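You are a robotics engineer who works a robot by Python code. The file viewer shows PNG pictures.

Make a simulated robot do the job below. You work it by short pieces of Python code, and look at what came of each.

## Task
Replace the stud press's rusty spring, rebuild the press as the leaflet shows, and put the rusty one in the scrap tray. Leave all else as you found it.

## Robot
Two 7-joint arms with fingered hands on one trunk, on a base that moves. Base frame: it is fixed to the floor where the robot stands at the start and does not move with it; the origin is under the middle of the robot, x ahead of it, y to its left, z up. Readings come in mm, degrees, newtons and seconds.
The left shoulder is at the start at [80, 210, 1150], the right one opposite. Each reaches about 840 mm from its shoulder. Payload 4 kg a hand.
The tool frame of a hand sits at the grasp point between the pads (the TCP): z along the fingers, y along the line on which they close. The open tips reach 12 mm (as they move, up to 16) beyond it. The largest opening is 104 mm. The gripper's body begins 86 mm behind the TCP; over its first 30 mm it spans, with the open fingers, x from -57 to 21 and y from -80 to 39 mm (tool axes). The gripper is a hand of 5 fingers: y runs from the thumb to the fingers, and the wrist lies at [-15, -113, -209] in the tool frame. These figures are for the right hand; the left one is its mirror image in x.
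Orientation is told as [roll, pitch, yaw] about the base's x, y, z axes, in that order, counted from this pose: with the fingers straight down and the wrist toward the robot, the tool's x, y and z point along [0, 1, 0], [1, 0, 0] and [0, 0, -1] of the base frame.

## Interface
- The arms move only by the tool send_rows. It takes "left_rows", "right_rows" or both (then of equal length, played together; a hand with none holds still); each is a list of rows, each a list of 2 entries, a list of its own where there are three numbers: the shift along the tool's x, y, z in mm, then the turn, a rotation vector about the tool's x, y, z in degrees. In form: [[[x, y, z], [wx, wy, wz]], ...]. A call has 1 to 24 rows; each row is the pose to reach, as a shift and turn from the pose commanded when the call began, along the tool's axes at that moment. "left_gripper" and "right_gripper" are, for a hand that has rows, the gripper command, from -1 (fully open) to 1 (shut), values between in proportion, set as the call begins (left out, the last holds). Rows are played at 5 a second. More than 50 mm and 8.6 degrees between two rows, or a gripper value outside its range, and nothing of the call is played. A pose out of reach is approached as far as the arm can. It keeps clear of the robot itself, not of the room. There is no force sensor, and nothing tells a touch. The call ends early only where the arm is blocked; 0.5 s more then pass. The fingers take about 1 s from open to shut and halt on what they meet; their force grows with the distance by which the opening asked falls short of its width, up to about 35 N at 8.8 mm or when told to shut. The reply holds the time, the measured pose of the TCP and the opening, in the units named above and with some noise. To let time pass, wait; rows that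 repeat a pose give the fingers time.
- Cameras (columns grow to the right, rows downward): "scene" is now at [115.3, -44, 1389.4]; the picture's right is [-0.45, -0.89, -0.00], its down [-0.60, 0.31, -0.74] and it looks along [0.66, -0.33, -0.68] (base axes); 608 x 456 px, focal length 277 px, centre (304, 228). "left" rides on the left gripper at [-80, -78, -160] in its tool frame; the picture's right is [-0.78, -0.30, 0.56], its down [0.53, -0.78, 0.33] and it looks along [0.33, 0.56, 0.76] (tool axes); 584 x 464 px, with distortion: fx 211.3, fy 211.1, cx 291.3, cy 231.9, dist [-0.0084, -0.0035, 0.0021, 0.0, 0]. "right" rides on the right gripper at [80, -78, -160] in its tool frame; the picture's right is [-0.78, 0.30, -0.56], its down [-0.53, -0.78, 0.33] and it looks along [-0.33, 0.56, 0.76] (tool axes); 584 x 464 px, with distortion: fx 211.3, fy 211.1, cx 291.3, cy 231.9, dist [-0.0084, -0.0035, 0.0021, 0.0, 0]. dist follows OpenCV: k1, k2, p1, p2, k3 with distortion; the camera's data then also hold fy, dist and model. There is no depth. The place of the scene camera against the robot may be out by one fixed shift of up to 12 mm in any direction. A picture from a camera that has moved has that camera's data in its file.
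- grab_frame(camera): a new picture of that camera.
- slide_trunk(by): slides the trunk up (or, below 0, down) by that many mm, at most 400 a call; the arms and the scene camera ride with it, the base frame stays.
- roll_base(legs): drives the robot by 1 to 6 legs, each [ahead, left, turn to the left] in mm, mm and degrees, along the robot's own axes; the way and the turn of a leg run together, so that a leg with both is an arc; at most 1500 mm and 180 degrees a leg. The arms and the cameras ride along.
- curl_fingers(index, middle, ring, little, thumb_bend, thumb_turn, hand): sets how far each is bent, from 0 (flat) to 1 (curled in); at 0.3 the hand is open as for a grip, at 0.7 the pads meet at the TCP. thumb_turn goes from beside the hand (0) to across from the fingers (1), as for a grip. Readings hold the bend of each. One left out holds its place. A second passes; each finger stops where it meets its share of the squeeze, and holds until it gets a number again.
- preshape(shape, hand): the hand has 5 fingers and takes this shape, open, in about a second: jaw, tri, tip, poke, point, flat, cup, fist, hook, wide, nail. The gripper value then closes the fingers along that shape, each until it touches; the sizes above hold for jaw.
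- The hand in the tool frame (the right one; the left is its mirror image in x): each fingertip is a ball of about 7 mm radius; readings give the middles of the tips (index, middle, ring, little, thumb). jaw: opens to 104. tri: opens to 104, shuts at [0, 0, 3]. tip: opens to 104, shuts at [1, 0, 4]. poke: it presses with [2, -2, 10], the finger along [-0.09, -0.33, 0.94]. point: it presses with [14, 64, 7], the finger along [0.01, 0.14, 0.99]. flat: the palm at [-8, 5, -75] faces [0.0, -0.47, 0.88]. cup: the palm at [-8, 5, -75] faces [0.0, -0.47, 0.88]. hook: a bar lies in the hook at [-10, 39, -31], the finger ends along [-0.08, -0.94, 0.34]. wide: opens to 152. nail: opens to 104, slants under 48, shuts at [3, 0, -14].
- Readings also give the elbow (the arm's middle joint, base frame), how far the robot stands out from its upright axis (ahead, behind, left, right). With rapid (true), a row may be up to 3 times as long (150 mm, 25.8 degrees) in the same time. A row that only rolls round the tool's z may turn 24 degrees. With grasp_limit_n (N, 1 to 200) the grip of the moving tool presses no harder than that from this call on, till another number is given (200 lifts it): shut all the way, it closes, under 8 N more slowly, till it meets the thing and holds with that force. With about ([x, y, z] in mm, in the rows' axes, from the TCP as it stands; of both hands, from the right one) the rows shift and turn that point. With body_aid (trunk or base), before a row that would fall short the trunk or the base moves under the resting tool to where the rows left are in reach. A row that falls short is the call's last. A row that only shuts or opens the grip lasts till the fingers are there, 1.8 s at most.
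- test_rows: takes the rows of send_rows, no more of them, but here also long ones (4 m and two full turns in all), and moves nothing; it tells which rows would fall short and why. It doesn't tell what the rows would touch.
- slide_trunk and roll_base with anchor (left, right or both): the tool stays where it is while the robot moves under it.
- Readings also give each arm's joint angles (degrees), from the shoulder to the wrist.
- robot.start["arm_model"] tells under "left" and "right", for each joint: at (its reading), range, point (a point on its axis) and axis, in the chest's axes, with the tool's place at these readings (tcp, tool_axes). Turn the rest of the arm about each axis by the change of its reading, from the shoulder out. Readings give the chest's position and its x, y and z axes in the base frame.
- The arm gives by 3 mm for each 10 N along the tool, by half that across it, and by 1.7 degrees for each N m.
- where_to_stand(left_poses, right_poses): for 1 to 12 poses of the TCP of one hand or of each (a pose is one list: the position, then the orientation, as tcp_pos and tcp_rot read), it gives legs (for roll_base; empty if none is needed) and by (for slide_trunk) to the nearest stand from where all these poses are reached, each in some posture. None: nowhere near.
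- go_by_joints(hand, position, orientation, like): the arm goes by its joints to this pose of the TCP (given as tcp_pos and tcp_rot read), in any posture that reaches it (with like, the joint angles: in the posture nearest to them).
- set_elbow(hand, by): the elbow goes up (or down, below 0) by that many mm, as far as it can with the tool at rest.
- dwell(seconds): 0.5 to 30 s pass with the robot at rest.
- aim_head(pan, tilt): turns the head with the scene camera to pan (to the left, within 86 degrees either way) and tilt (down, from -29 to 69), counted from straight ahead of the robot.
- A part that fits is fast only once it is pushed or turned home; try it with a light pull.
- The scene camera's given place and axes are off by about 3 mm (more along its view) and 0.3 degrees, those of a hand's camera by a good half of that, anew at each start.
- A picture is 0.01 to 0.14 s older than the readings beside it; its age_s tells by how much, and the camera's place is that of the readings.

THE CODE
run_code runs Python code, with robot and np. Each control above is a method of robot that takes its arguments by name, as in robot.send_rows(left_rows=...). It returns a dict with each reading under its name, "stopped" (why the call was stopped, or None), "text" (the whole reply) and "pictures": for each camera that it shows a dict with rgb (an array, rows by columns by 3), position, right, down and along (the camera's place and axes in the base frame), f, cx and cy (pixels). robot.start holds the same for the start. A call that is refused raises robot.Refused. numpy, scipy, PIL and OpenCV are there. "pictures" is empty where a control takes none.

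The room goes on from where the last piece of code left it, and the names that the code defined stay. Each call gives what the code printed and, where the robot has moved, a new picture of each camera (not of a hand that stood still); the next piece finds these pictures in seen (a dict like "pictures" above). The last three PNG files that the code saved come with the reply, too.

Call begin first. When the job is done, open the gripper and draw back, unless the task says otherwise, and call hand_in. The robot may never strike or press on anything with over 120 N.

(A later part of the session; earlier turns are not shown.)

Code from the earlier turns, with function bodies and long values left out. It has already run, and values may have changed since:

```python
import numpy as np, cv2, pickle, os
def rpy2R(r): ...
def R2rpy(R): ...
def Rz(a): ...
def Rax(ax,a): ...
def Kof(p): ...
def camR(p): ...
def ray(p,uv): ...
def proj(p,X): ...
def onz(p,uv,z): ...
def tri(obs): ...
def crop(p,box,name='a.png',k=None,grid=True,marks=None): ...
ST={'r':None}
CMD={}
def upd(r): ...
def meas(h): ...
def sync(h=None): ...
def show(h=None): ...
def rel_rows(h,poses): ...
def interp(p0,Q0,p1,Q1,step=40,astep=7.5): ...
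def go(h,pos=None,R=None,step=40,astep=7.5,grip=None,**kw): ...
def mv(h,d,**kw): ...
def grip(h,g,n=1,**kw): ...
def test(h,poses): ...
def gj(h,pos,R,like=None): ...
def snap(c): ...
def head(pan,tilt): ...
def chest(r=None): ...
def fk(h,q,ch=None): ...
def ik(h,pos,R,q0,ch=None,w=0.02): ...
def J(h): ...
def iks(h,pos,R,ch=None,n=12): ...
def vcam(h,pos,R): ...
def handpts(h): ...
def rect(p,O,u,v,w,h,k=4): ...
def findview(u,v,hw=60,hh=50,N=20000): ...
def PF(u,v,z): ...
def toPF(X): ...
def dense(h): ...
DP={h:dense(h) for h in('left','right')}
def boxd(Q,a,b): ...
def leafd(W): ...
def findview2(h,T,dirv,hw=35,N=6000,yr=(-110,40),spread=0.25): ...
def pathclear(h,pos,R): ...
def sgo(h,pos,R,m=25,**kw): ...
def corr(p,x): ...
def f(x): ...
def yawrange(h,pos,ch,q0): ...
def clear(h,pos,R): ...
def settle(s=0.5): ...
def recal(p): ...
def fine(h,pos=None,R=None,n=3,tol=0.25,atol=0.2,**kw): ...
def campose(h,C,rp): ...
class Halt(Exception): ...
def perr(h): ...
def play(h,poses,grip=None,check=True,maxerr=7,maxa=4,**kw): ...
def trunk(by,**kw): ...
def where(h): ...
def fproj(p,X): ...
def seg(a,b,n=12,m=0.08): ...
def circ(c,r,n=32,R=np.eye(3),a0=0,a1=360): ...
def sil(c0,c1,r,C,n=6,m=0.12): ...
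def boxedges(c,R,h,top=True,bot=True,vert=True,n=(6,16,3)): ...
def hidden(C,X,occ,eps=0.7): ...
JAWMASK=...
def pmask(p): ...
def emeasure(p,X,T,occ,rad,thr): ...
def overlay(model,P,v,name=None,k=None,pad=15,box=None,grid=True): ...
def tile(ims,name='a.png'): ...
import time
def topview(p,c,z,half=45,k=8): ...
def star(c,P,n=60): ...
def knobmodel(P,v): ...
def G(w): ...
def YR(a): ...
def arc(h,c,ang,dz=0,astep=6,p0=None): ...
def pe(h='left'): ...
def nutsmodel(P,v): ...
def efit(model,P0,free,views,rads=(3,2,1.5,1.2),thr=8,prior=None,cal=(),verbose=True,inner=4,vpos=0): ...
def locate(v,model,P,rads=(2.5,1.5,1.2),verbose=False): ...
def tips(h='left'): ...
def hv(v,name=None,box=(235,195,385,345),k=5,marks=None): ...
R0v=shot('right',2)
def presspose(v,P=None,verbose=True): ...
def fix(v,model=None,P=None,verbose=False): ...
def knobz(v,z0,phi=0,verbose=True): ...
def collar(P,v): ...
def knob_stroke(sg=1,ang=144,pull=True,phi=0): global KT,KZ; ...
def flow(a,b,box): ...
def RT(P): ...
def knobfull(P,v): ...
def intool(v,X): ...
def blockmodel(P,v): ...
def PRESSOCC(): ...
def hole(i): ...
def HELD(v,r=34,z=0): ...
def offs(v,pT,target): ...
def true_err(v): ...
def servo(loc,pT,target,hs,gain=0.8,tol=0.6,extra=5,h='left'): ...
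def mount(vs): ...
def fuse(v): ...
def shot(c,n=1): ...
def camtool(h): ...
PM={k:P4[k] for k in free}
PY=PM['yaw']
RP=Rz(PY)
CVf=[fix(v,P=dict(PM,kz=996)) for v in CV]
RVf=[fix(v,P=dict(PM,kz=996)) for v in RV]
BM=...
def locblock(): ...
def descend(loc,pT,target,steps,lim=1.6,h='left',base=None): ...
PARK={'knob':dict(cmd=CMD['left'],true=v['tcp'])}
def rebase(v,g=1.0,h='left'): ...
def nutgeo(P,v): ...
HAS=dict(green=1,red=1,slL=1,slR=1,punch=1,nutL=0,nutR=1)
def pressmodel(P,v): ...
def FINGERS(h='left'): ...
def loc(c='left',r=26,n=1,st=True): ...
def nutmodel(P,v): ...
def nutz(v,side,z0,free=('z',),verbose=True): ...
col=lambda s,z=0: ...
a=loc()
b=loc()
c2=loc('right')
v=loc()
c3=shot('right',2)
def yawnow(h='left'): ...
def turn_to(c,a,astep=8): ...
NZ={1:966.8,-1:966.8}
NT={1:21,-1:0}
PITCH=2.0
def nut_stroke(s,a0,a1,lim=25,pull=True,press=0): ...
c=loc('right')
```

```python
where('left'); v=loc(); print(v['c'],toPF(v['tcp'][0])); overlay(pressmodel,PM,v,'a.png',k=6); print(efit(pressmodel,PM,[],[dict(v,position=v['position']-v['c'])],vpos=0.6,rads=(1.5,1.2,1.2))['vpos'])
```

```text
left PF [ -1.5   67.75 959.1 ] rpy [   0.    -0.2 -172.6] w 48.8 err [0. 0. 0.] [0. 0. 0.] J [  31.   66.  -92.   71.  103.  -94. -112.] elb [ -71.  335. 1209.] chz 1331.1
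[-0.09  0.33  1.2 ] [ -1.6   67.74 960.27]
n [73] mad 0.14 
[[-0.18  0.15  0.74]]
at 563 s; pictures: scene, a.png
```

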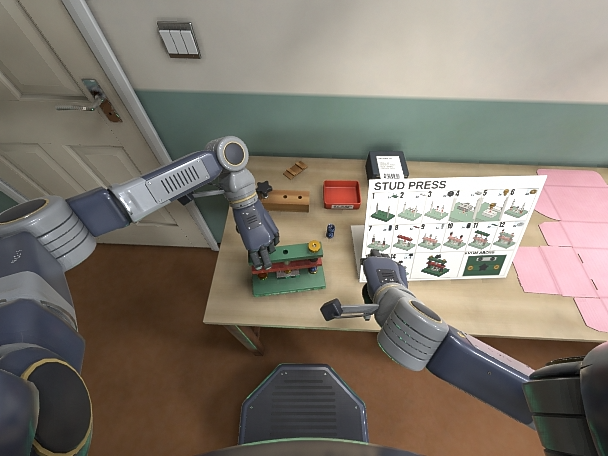

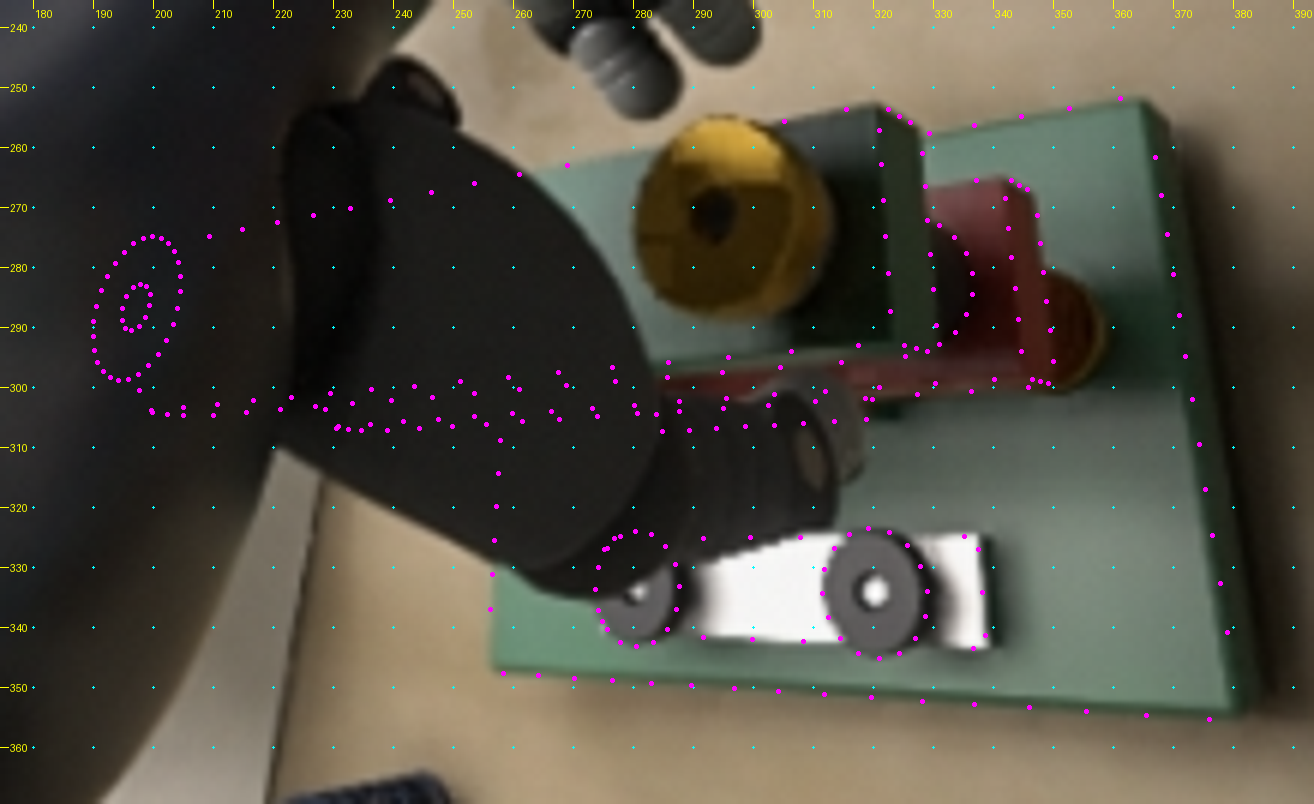

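```python
def locate(v,model,P,rads=(2,1.5,1.2),verbose=False):
    Q=efit(model,P,[],[v],rads=rads,vpos=0.5,verbose=verbose); return Q['vpos'][0],Q['vsd'][0],Q['mad']
def fix(v,model=None,P=None,verbose=False):
    v=dict(v); c,sd,mad=locate(v,model or pressmodel,P or PM,rads=(2,1.5,1.2,1.2))
    if np.linalg.norm(c)>3.2: print('fix rejected',c@RP,mad); c=c*0
    v['position']=v['position']+c; v['c']=c
    if 'tcp' in v: v['tcp']=(v['tcp'][0]+c,v['tcp'][1])
    if verbose or mad>0.33: print('fix',c@RP,sd,'mad %.2f'%mad)
    return v
rebase(loc())
fr=nut_stroke(1,-160,-10); settle(); c=loc('right'); nutz(c,1,NZ[1]); crop(c,(0,0,110,110),'a.png',k=7)
```

```text
nut 1 turned 171: z before L966.95 R967.38 after L967.29 R967.57(mad 0.21) w 18.1->18.1 te [ 0.3  -0.62 -0.39] [-0.34 -0.29 -0.11] tips [ -9.7  16.9   9.2  17.9  -0.9 -19. ] J [  70.   26. -106.]
   pull: nut 0.04 hand 0.39
  nut right 0.00 70.00 967.45 mad 0.29
at 580 s; pictures: scene, left, a.png
```

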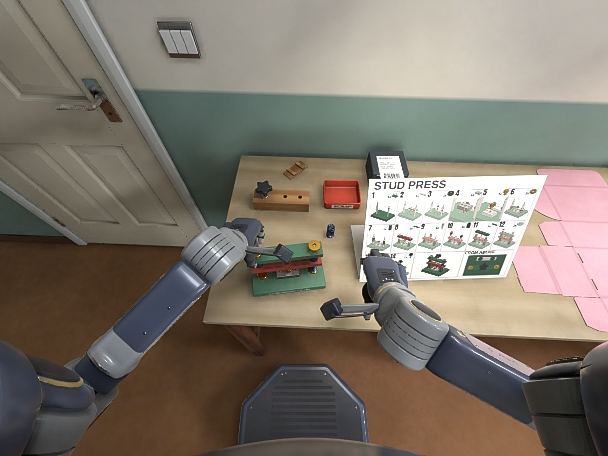

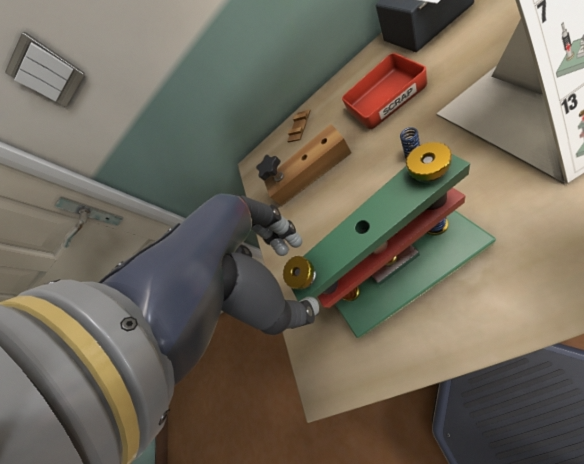

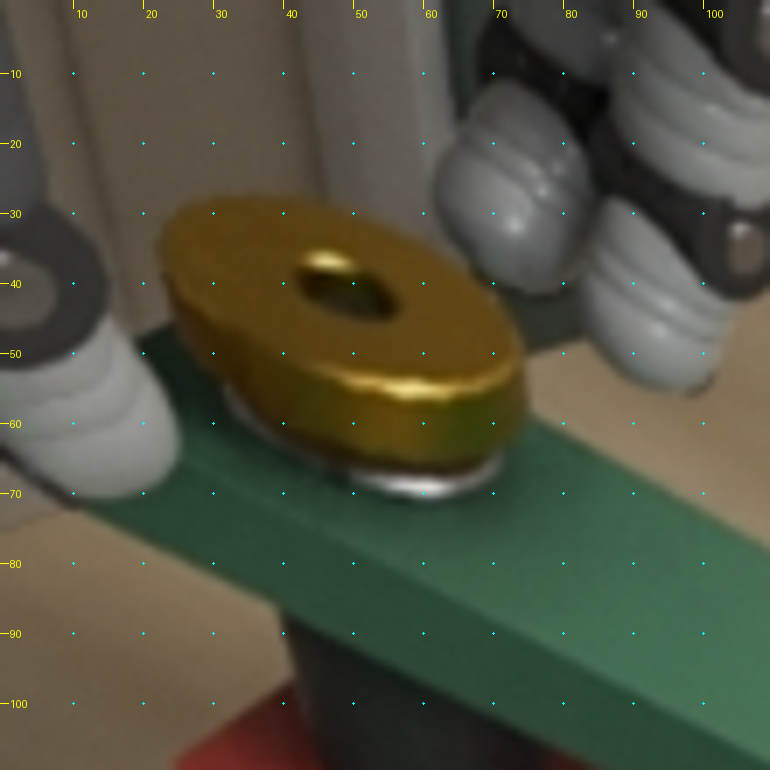

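```python
t0=time.time(); PITCH=1.4
for i in range(4): nut_stroke(1,-160,-10,pull=False,lim=20)
print(time.time()-t0); c=loc('right'); nutz(c,1,NZ[1]); crop(c,(0,0,250,250),'a.png',k=4)
```

```text
nut 1 turned 321: z before L967.02 R968.14 after L968.20 R968.09(mad 0.26) w 21.1->20.6 te [0.04 0.11 1.37] [-0.35 -0.06 -0.51] tips [-10.1  17.1   9.5  17.3  -0.6 -18.9] J [  70.   26. -105.]
nut 1 turned 471: z before L967.83 R968.55 after L968.01 R968.63(mad 0.25) w 20.5->19.4 te [0.57 0.41 0.22] [-0.04 -0.09 -0.21] tips [ -8.7  18.    9.2  17.1  -0.5 -20.1] J [  72.   23. -105.]
nut 1 turned 621: z before L968.30 R968.93 after L968.69 R969.17(mad 0.29) w 19.5->19.5 te [ 0.42 -0.34 -0.39] [-0.12 -0.28 -0.01] tips [ -8.4  17.    8.4  17.2   0.5 -19.8] J [  74.   21. -106.]
nut 1 turned 771: z before L968.95 R969.55 after L969.38 R969.69(mad 0.23) w 20.2->19.1 te [0.68 0.37 0.05] [-0.25 -0.33 -0.11] tips [ -8.5  17.    8.4  17.5  -2.3 -19.3] J [  75.   20. -106.]
201.01506781578064
  nut right 0.00 70.00 969.73 mad 0.27
at 649 s; pictures: scene, a.png
```

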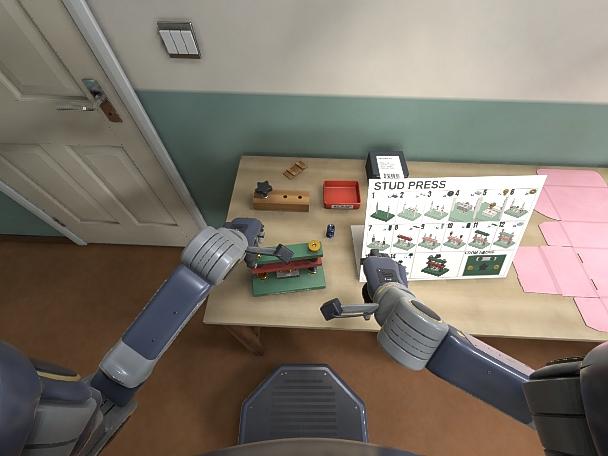

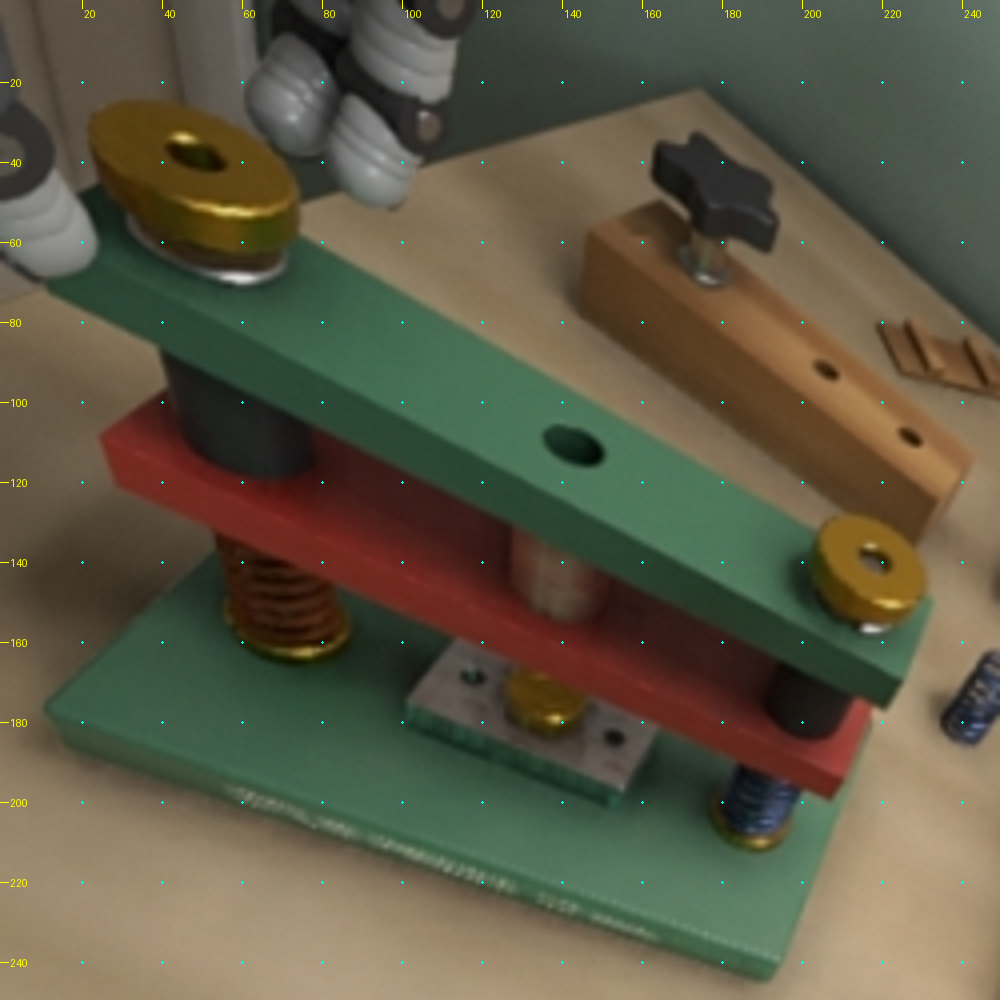

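```python
PITCH=1.25; NZ0=966.8
def nz(s): return NZ0+NT[s]*PITCH/360
def lean_stroke(s,a0,a1,lim=20,check=False):
    c=col(s); p,Q=CMD['left']; d=a0-yawnow()
    play('left',[CMD['left']]*2+(arc('left',p,d,astep=16) if abs(d)>.01 else []),grip=G(46))
    if check:
        v=loc(); e=true_err(v); rebase(v,0.7); zl=nutz(v,s,nz(s),verbose=False)['z']
    go('left',col(s,nz(s)-0.8),YR(a0),check=False)
    grip('left',1,n=1,grasp_limit_n=lim,check=False); w=ST['r']['left_grip_width']
    if not 15<w<31: raise Halt('width %.1f'%w)
    ang=a1-a0; play('left',arc('left',c,ang,dz=ang*PITCH/360,astep=8)); NT[s]+=ang
    msg='nut %d turned %d expect %.2f w %.1f err %s %s J %s'%(s,NT[s],nz(s),ST['r']['left_grip_width'],pe(),perr('left')[1],np.round(J('left')[:3]))
    if check: msg+=' | seen %.2f (L before %.2f) te0 %s'%(nutz(loc('right',st=False),s,nz(s),verbose=False)['z'],zl,e)
    print(msg)
t0=time.time()
for i in range(8): lean_stroke(1,-165,3,check=(i%3==1))
print(time.time()-t0); c=loc('right'); nutz(c,1,nz(1)); crop(c,(0,0,110,110),'a.png',k=6)
```

```text
nut 1 turned 939 expect 970.06 w 21.4 err [ 1.52 -0.21  0.14] [ 0.1  -0.02 -0.41] J [  66.   14. -100.]
nut 1 turned 1107 expect 970.64 w 21.0 err [ 0.75 -0.9   0.76] [-0.1   0.02 -0.11] J [  64.   17. -100.] | seen 970.87 (L before 970.22) te0 [-0.83 -1.71 -0.58]
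nut 1 turned 1275 expect 971.23 w 20.5 err [-0.58  0.84 -0.03] [-0.2   0.04 -0.41] J [  62.   21. -100.]
nut 1 turned 1443 expect 971.81 w 20.8 err [0.11 0.08 0.59] [-0.23 -0.16  0.29] J [  60.   24. -100.]
nut 1 turned 1611 expect 972.39 w 21.9 err [-0.03  0.25 -1.79] [-0.02 -0.1  -0.31] J [  59.   28. -102.] | seen 971.88 (L before 971.73) te0 [1.25 0.47 1.27]
nut 1 turned 1779 expect 972.98 w 19.1 err [ 0.39  0.66 -0.08] [-0.15 -0.28 -0.01] J [  57.   31. -103.]
nut 1 turned 1947 expect 973.56 w 18.4 err [ 0.14 -0.02 -0.16] [-0.04 -0.2  -0.21] J [  56.   35. -104.]
nut 1 turned 2115 expect 974.14 w 22.3 err [ 0.92  0.16 -1.44] [-0.3   0.05 -0.11] J [  54.   39. -104.] | seen 972.53 (L before 971.98) te0 [-0.27  0.14  0.23]
169.66862440109253
  nut right 0.00 70.00 972.36 mad 0.37
at 735 s; pictures: scene, left, a.png
```

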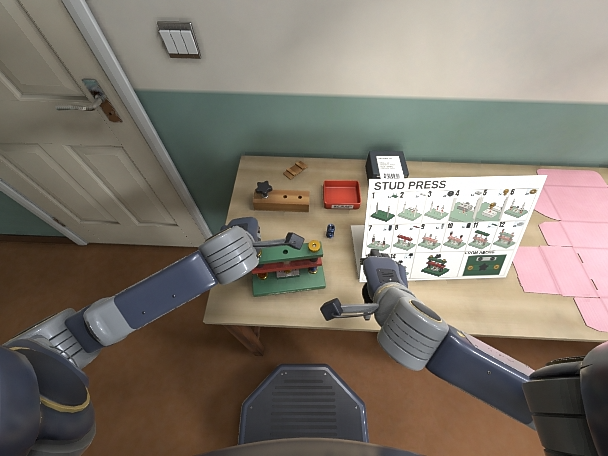

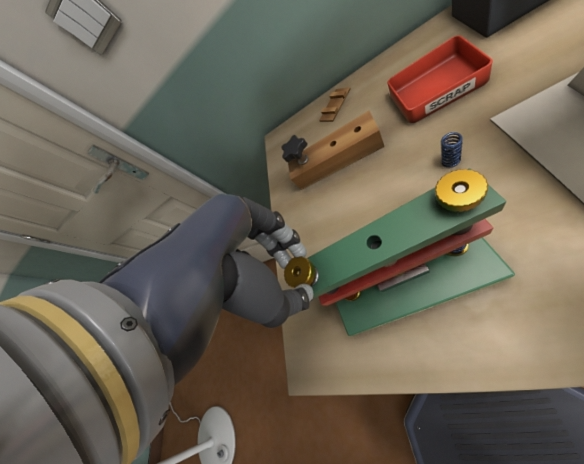

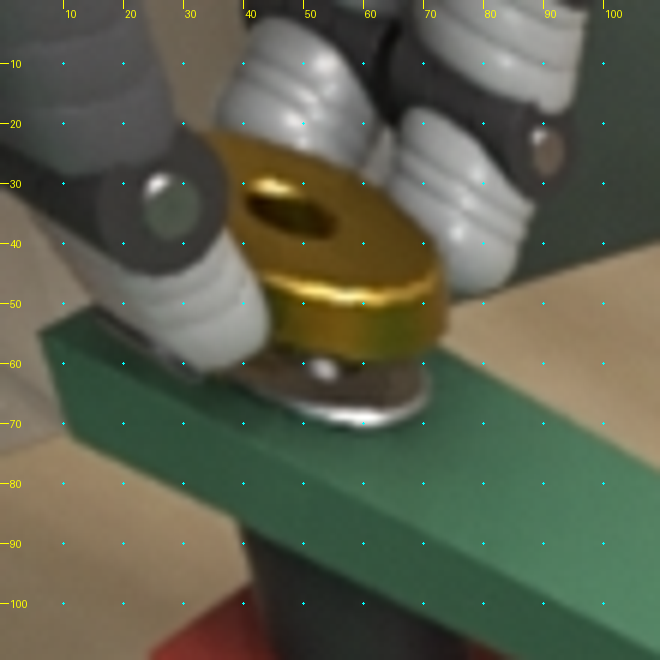

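```python
b=loc(); c=loc('right',st=False)
mv('left',[0,0,2.5]); b2=loc(); c2=loc('right',st=False); print(b2['tcp'][0]-b['tcp'][0],flow(c,c2,(42,24,72,56)))
nutz(c2,1,974)
tile([crop(x,(0,0,110,110),None,k=6) for x in(c,c2)])
```

```text
[-0.13  0.15  3.08] [-0.25 -3.  ]
  nut right 0.00 70.00 973.99 mad 0.38
at 737 s; pictures: scene, a.png
```

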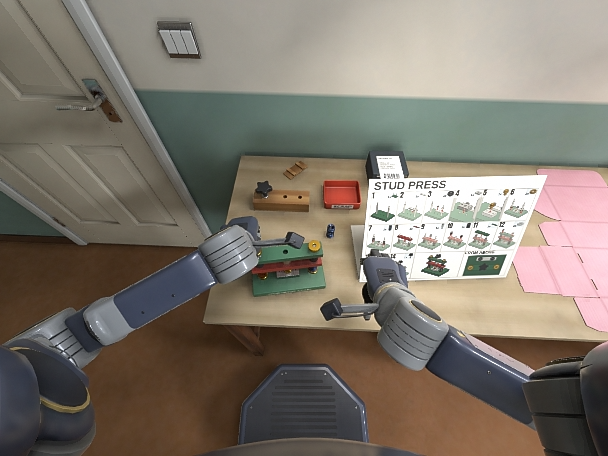

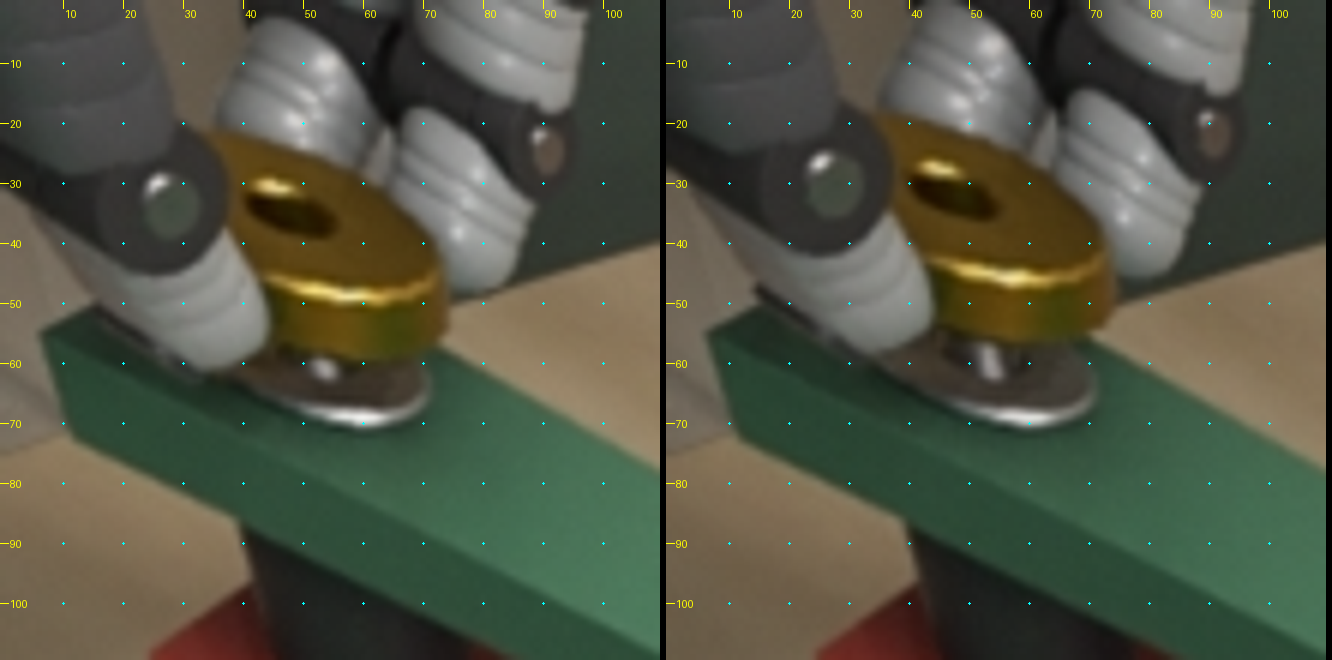

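```python
mv('left',[0,0,14],step=2); b=loc(); c=loc('right',st=False,n=2); where('left')
mv('left',[0,0,8],step=4); turn_to(col(1),-70); b2=loc(n=2); c2=loc('right',st=False,n=2)
def fitheld(model,P0,vl,vr=None,free=('u','v','z','tu','tv'),prior=None,name=None,rads=(3,2,1.5,1.2),k=8):
    vs=[dict(vl,mask=[JAWMASK['left'],THUMB])]+([vr] if vr is not None else [])
    Q=efit(model,P0,list(free),vs,rads=rads,prior=prior or dict(tu=3,tv=3))
    if name: tile([overlay(model,Q,v,k=k,pad=12) for v in vs],name)
    return Q
THUMB=np.array([(283,288),(296,283),(312,282),(316,300),(310,320),(270,335),(275,290)])
u0=toPF(b2['tcp'][0]); NF=fitheld(nutmodel,dict(u=u0[0],v=u0[1],z=u0[2]-1,tu=0,tv=0),b2,c2,name='a.png')
print('nut top in tool',intool(b2,PF(NF['u'],NF['v'],NF['z'])))
crop(c2,(0,0,110,110),'b.png',k=8)
```

```text
left PF [ -0.23  72.46 989.  ] rpy [ -0.3   0.  -10.4] w 22.1 err [-0.23  2.46 -0.84] [-0.3  -0.01 -0.31] J [  52.   40. -101.  119.    5.  -94.   69.] elb [-191.  356. 1100.] chz 1331.2
n [51, 25] mad 0.23 u=-0.76(0.14) v=71.39(0.08) z=996.20(0.20) tu=3.38(0.73) tv=1.41(0.57)
nut top in tool [-0.55 -0.8   0.83]
at 743 s; pictures: scene, left, a.png, b.png
```

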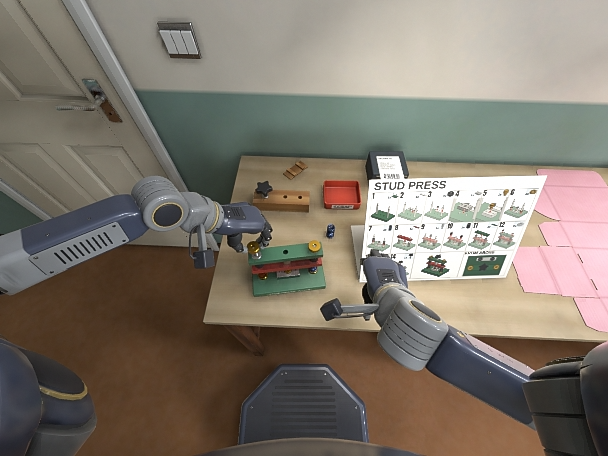

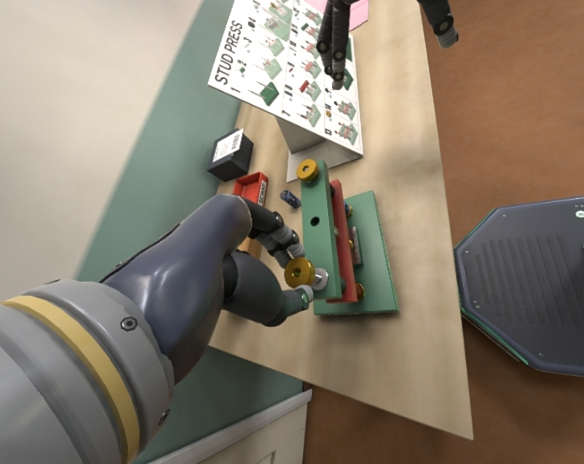

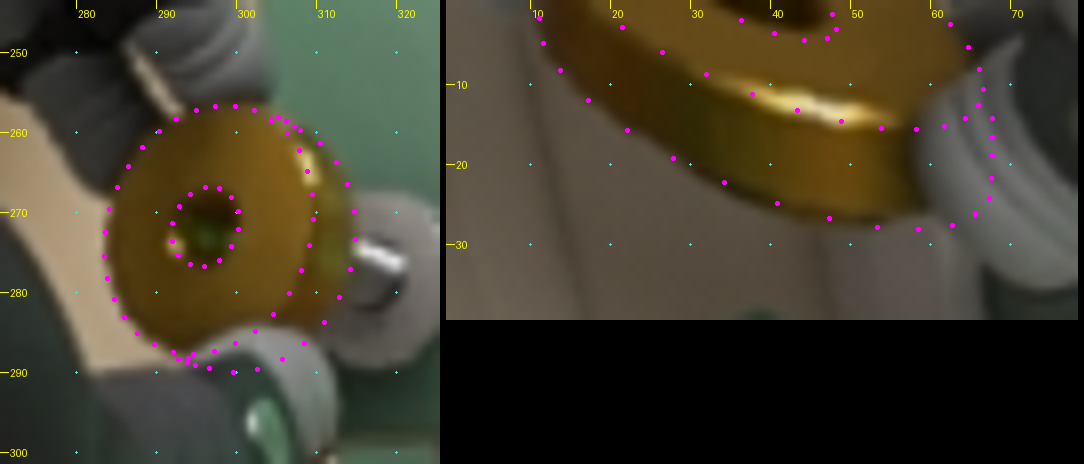

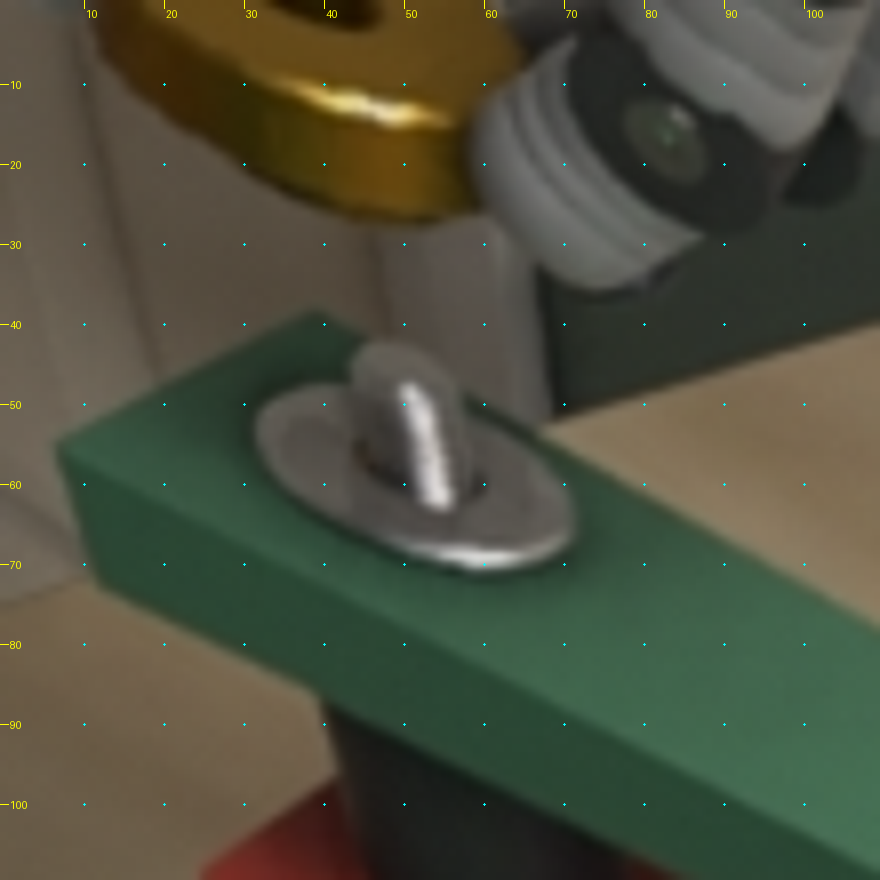

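```python
nutT=intool(b2,PF(NF['u'],NF['v'],NF['z']))+[0,0,14.5]
go('left',PF(-30,160,1000),YR(-90)); go('left',PF(-78,160,900)); go('left',PF(-78,160,830),step=20); where('left')
v=loc(); rebase(v,0.7); overlay(pressmodel,PM,v,'a.png',k=3)
v,e,lag=descend(loc,nutT,PF(-78,160,800),[3,3,2,1.5,1.5,1.5,1.5,1.5,1.5],lim=1.5)
```

```text
left PF [-75.78 158.08 828.8 ] rpy [   0.3   -0.2 -103.4] w 22.1 err [ 2.22 -1.92 -1.2 ] [-0.2  -0.3  -0.31] J [  83.   55. -126.   91.   90.  -45.  -78.] elb [-264.  456. 1169.] chz 1332.0
  down [ 1.47  1.14 12.11] lag 1.6 te [0.33 0.71] w 23.2
at 749 s; pictures: scene, left, a.png
```

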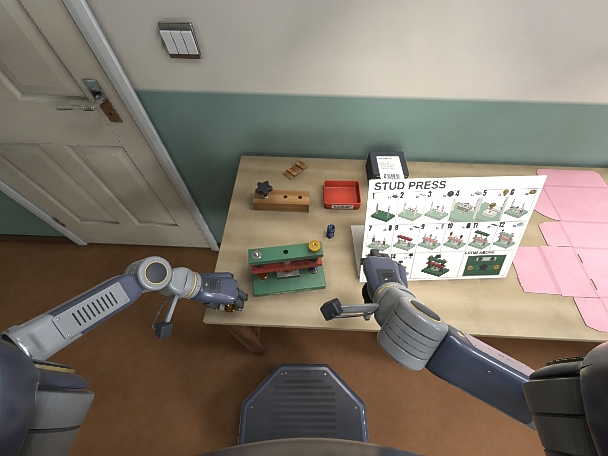

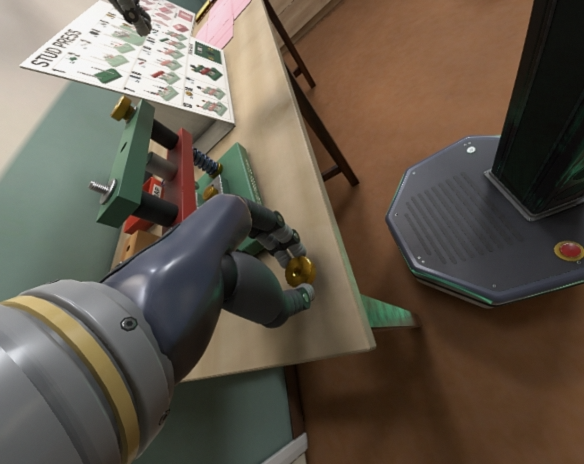

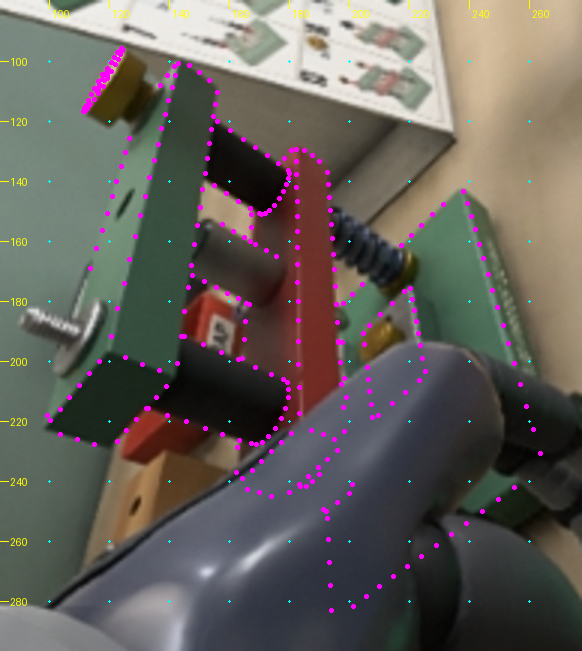

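```python
def tablemodel(P,v):
    R=Rz(PY+P['a']); c=PF(P['u'],P['v'],P['z'])
    return [seg(c,c+R@[400,0,0],30,.02),seg(c,c+R@[0,-450,0],30,.02)],PRESSOCC()+[('box',PF(12,0,812),RP,(65,100,12))]
vv=loc()
TB=efit(tablemodel,dict(u=-98,v=236,z=801,a=-9.8),['u','v','z','a'],[CVf[i] for i in(0,2,4,5,6,7)]+[vv,b2,b],rads=(5,3,2,1.5))
def blockbot(P,v):
    R=Rz(PY+BM['a']); c=PF(BM['u'],BM['v'],P['z']); return [seg(c+R@[-BM['w']/2,-85,0],c+R@[-BM['w']/2,85,0],20),seg(c+R@[-BM['w']/2,90,0],c+R@[BM['w']/2,90,0],8)],blockmodel(BM,v)[1][1:]
efit(blockbot,dict(z=802),['z'],[CVf[6],CVf[7],RVf[3]],rads=(3,2,1.5))
mv('left',RP@[8,0,0])
v,e,lag=descend(loc,nutT,PF(-70,160,800),[4,3,1.5,1.5,1.5,1.5,1.5],lim=2.2,base=0.3)
```

```text
n [45, 32, 23, 51, 35, 40, 47, 60, 28] mad 0.21 u=-100.35(0.06) v=235.63(0.08) z=798.40(0.15) a=-9.71(0.01)
n [24, 12, 9] mad 0.14 z=800.34(0.18)
  down [1.01 0.99 7.7 ] lag 0.6 te [-0.13  0.56] w 22.8
  down [0.85 1.16 4.86] lag 0.7 te [-0.29  0.72] w 22.8
  down [0.7  0.33 3.03] lag 0.4 te [-0.45 -0.11] w 23.7
  down [0.47 0.57 1.33] lag 0.2 te [-0.67  0.15] w 23.6
  down [ 0.15  0.07 -0.23] lag 0.2 te [-0.98 -0.36] w 23.6
  down [ 0.35  0.45 -0.89] lag 1.0 te [-0.79  0.02] w 22.0
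  down [ 0.25  0.24 -1.3 ] lag 2.1 te [-0.89 -0.18] w 20.9
at 759 s; pictures: scene, left
```

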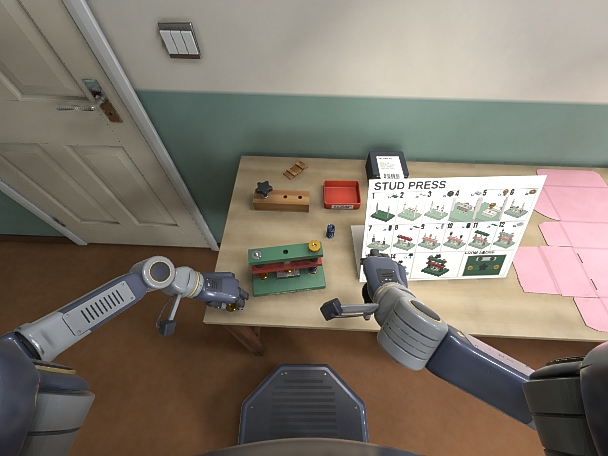

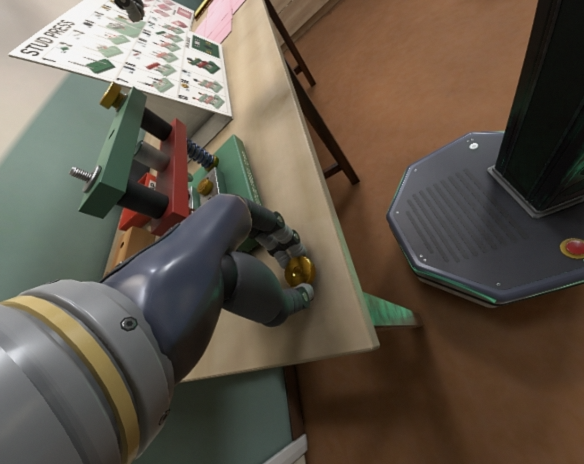

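```python
TZ=799.8
mv('left',[0,0,1.5]); v=loc(); PARK['nutL']=dict(cmd=CMD['left'],true=v['tcp'])
grip('left',G(46),n=2); mv('left',[0,0,30],step=10); a=loc(); Q=efit(nutmodel,dict(u=-70,v=160,z=TZ+14.5),['u','v'],[dict(a,mask=[JAWMASK['left']])]); PARK['nutL']['pos']=Q
overlay(nutmodel,Q,a,'a.png',k=8,pad=25)
go('left',PF(-60,160,1000)); where('left')
def armpts(h,pos,R): return pos+DP[h]@R.T
from scipy.spatial import cKDTree
def armgap(pos,R): return cKDTree(armpts('right',*meas('right'))).query(armpts('left',pos,R))[0].min()
print([(y,round(armgap(col(-1,966),YR(y))),round(leafd(armpts('left',col(-1,966),YR(y))))) for y in(-165,-120,-90,-60,-45,-30,-15,0)])
```

```text
n [66] mad 0.15 u=-71.67(0.09) v=161.42(0.09)
left PF [ -60.95  160.5  1001.8 ] rpy [   0.4   -0.2 -103.5] w 46.8 err [-0.95  0.5   1.8 ] [-0.2  -0.4  -0.41] J [  82.   74. -108.  113.  100.  -58.  -60.] elb [-257.  490. 1252.] chz 1330.2
[(-165, 8, 79), (-120, 23, 44), (-90, 21, 60), (-60, 16, 59), (-45, 17, 64), (-30, 6, 77), (-15, 6, 94), (0, 6, 110)]
at 764 s; pictures: scene, left, a.png
```

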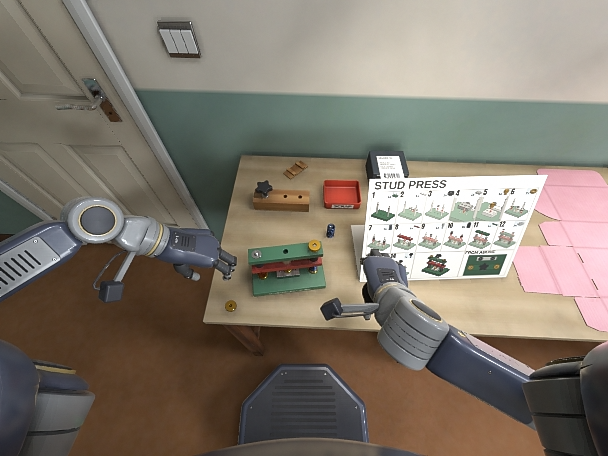

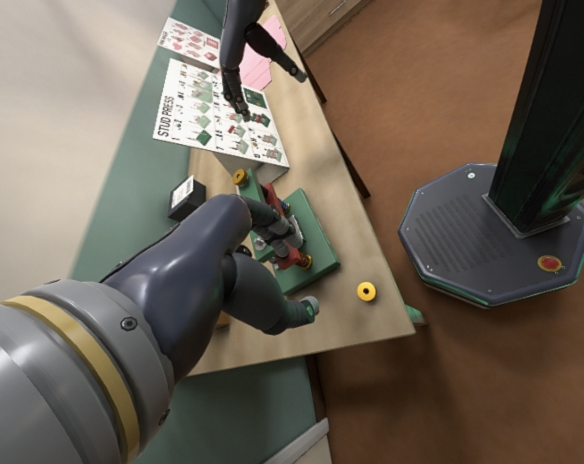

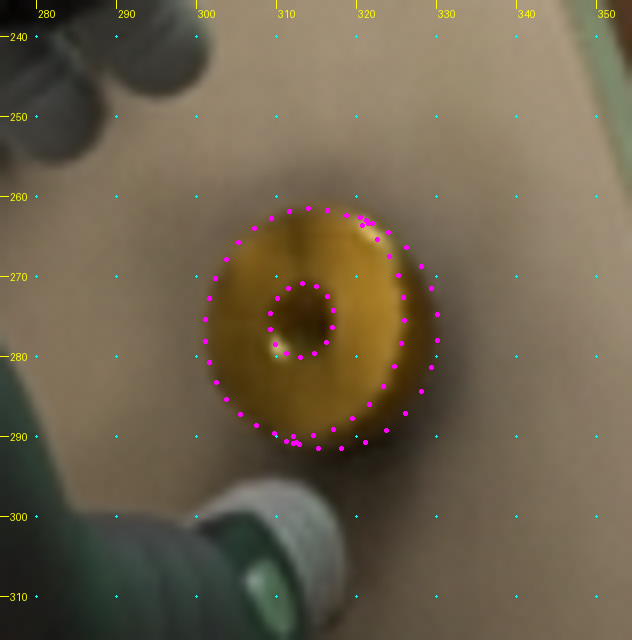

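```python
sync('right')
for pos,rp in [(PF(-130,-215,990),[0,-5,-15]),(PF(-120,-230,990),[0,-5,-5]),(PF(-110,-240,980),[0,-8,0]),(PF(-130,-220,1000),[0,0,-10]),(PF(-100,-250,975),[0,-10,5])]:
    R=rpy2R(rp); W=armpts('right',pos,R); T=cKDTree(W); vc=vcam('right',pos,R)
    print(toPF(pos),rp,'cam',toPF(vc['position']),'gap',[round(T.query(armpts('left',col(-1,966),YR(y)))[0].min()) for y in(-165,-120,-90,-60,-30,-15,0)],'leaf',round(leafd(W)),fproj(vc,np.array([col(1,990),col(-1,990),col(-1,830),col(1,830)])).round().tolist(),test('right',interp(*CMD['right'],pos,R)).split('\n')[0][:90])
```

```text
[-130. -215.  990.] [0, -5, -15] cam [-218.93 -131.99 1142.59] gap [49, 61, 59, 70, 43, 28, 10] leaf 86 [[59.0, -11.0], [206.0, 101.0], [176.0, 186.0], [78.0, 127.0]] every row is in reach
[-120. -230.  990.] [0, -5, -5] cam [-221.99 -163.69 1142.59] gap [52, 60, 58, 83, 54, 35, 16] leaf 69 [[106.0, -6.0], [220.0, 101.0], [187.0, 182.0], [108.0, 119.0]] every row is in reach
[-110. -240.  980.] [0, -8, 0] cam [-225.04 -184.61 1127.59] gap [56, 61, 59, 80, 66, 44, 27] leaf 54 [[121.0, -6.0], [223.0, 98.0], [186.0, 183.0], [114.0, 117.0]] every row is in reach
[-130. -220. 1000.] [0, 0, -10] cam [-212.2  -144.32 1160.  ] gap [47, 61, 59, 73, 40, 26, 8] leaf 84 [[90.0, -11.0], [218.0, 100.0], [190.0, 177.0], [106.0, 116.0]] every row is in reach
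[-100. -250.  975.] [0, -10, 5] cam [-224.27 -206.43 1119.02] gap [62, 60, 61, 78, 75, 53, 35] leaf 41 [[136.0, -1.0], [226.0, 97.0], [187.0, 183.0], [123.0, 117.0]] every row is in reach
at 764 s; pictures: scene
```

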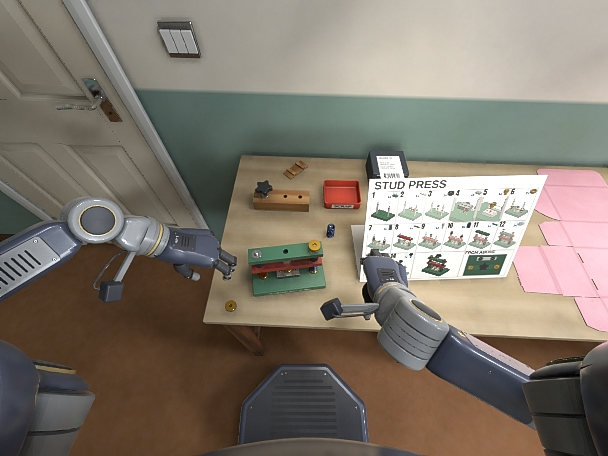

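```python
sgo('right',PF(-112,-240,975),[0,-11,0],m=20); where('right')
HAS['nutL']=0
go('left',PF(0,0,1005),YR(-90)); go('left',col(-1,995),YR(-90),grip=G(46)); v=loc(); rebase(v); where('left')
turn_to(col(-1),-170); go('left',col(-1,980)); v=loc(); print(true_err(v)); rebase(v,.7); go('left',col(-1,966),step=8)
c=loc('right'); nutz(c,-1,966.8); print(c['c'])
for i in range(3): lean_stroke(-1,-170,-26,lim=25 if i==0 else 20,check=True)
c=loc('right'); overlay(pressmodel,PM,c,'a.png',k=5)
```

```text
right PF [-110.87 -241.24  974.  ] rpy [  0.2 -10.8  -0.4] w 103.7 err [ 1.13 -1.24 -1.  ] [ 0.15  0.24 -0.36] J [  94.   77. -142.  130.   -9.  -32.   70.] elb [-438. -497. 1278.] chz 1331.9
left PF [ -2.33 -67.35 995.4 ] rpy [   0.3   -0.2 -103.5] w 46.8 err [0.61 0.58 0.25] [-0.2  -0.3  -0.41] J [ 31.  71. -99.  94.  85. -47. -24.] elb [ -63.  338. 1238.] chz 1330.0
[ 1.01 -1.86  0.12]
  nut right 0.00 -70.00 966.84 mad 0.24
[-0.13 -1.32 -0.58]
nut -1 turned 144 expect 967.30 w 19.1 err [0.3 0.6 0.3] [-0.2  -0.09 -0.31] J [ 25.  51. -97.] | seen 967.56 (L before 966.31) te0 [0.23 0.38 0.7 ]
nut -1 turned 288 expect 967.80 w 18.1 err [-0.56 -0.12  0.2 ] [-0.25 -0.31 -0.31] J [  24.   56. -100.] | seen 967.78 (L before 966.61) te0 [-0.66 -0.21  0.35]
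nut -1 turned 432 expect 968.30 w 21.3 err [-0.29  0.05  0.2 ] [-0.36  0.04 -0.51] J [  23.   60. -103.] | seen 968.15 (L before 967.45) te0 [-0.22 -0.36 -1.01]
at 806 s; pictures: scene, right, left, a.png
```

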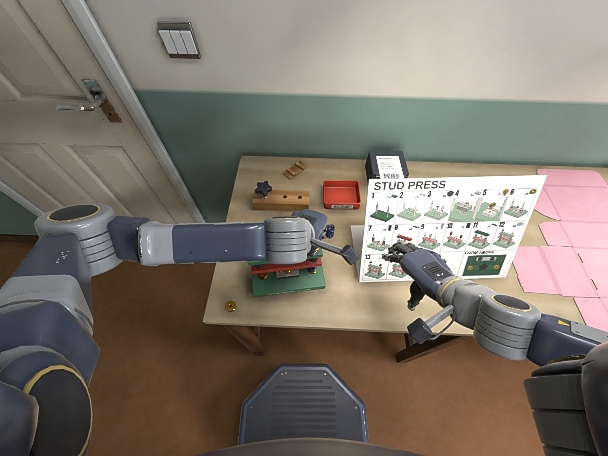

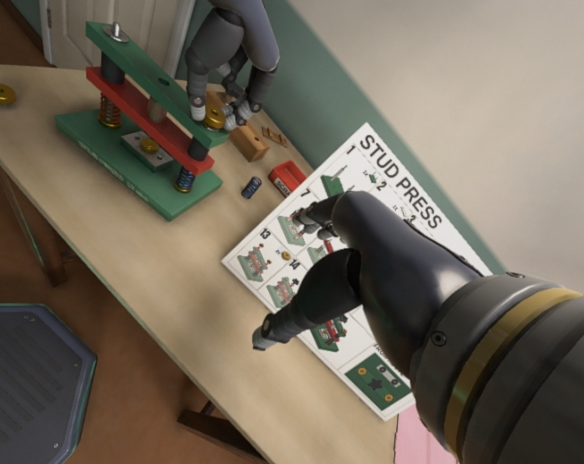

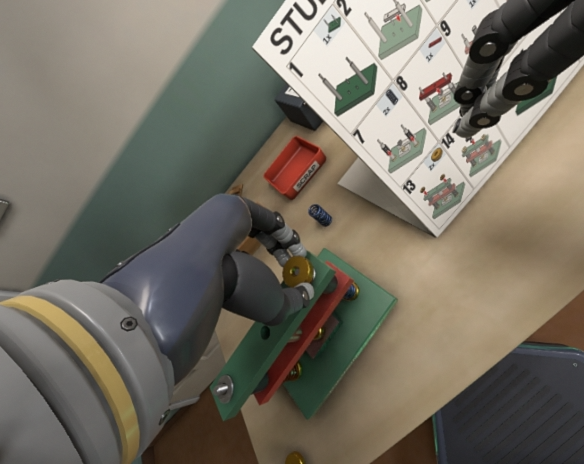

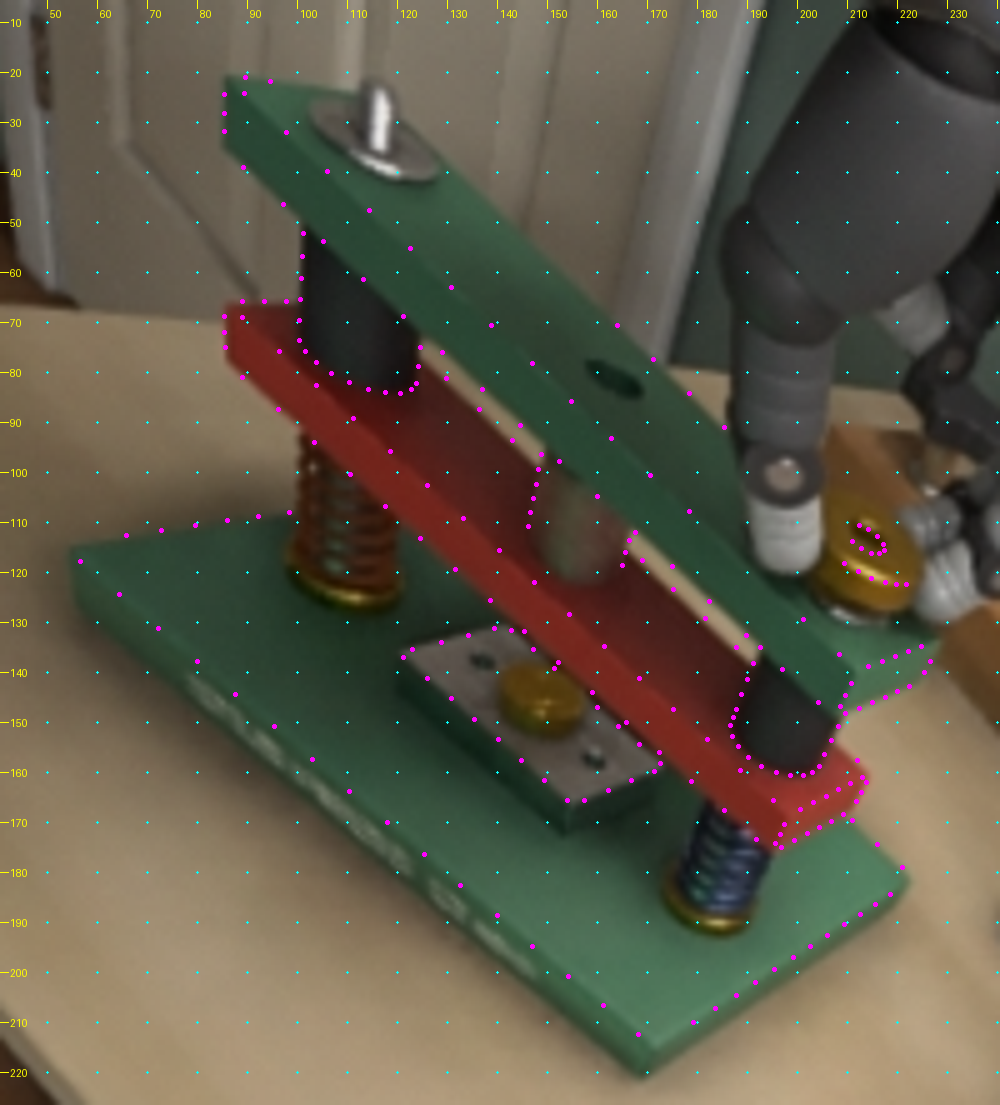

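```python
HAS['nutR']=0
def nz(s): return NZ0+min(NT[s],1440)*PITCH/360
for i in range(8): lean_stroke(-1,-170,-26,check=(i in(2,5,7)))
b=loc(); c=loc('right',st=False)
mv('left',[0,0,2.5]); b2=loc(); c2=loc('right',st=False); print(b2['tcp'][0]-b['tcp'][0],flow(c,c2,(205,102,226,125)))
tile([crop(x,(180,80,250,150),None,k=9) for x in(c,c2)])
```

```text
nut -1 turned 576 expect 968.80 w 18.6 err [0.11 0.55 2.3 ] [-0.25 -0.31 -0.31] J [  22.   64. -105.]
nut -1 turned 720 expect 969.30 w 21.5 err [1.6  2.95 0.3 ] [-0.51  0.16 -0.41] J [  22.   64. -105.]
nut -1 turned 864 expect 969.80 w 21.6 err [-0.2  -0.34  1.  ] [-0.45  0.24 -0.11] J [  22.   64. -105.] | seen 969.86 (L before 968.93) te0 [-0.01 -1.26 -0.3 ]
nut -1 turned 1008 expect 970.30 w 20.4 err [1.01 0.66 1.9 ] [-0.65  0.15 -0.21] J [  22.   64. -105.]
nut -1 turned 1152 expect 970.80 w 20.5 err [-0.2  -0.34  2.7 ] [-0.63 -0.14 -0.11] J [  22.   64. -105.]
nut -1 turned 1296 expect 971.30 w 22.6 err [-0.87  0.33  1.2 ] [-0.14 -0.01 -0.11] J [  22.   64. -105.] | seen 971.18 (L before 970.58) te0 [0.26 0.34 0.9 ]
nut -1 turned 1440 expect 971.80 w 20.4 err [-0.15 -0.12  0.  ] [-0.36  0.03 -0.11] J [  22.   65. -105.]
nut -1 turned 1584 expect 971.80 w 19.9 err [0.64 0.47 0.2 ] [-0.34 -0.11 -0.21] J [  22.   65. -105.] | seen 971.81 (L before 971.31) te0 [-0.65  0.23  0.16]
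[-0.06 -0.11  2.7 ] [ 0.5  -1.75]
at 891 s; pictures: scene, left, a.png
```

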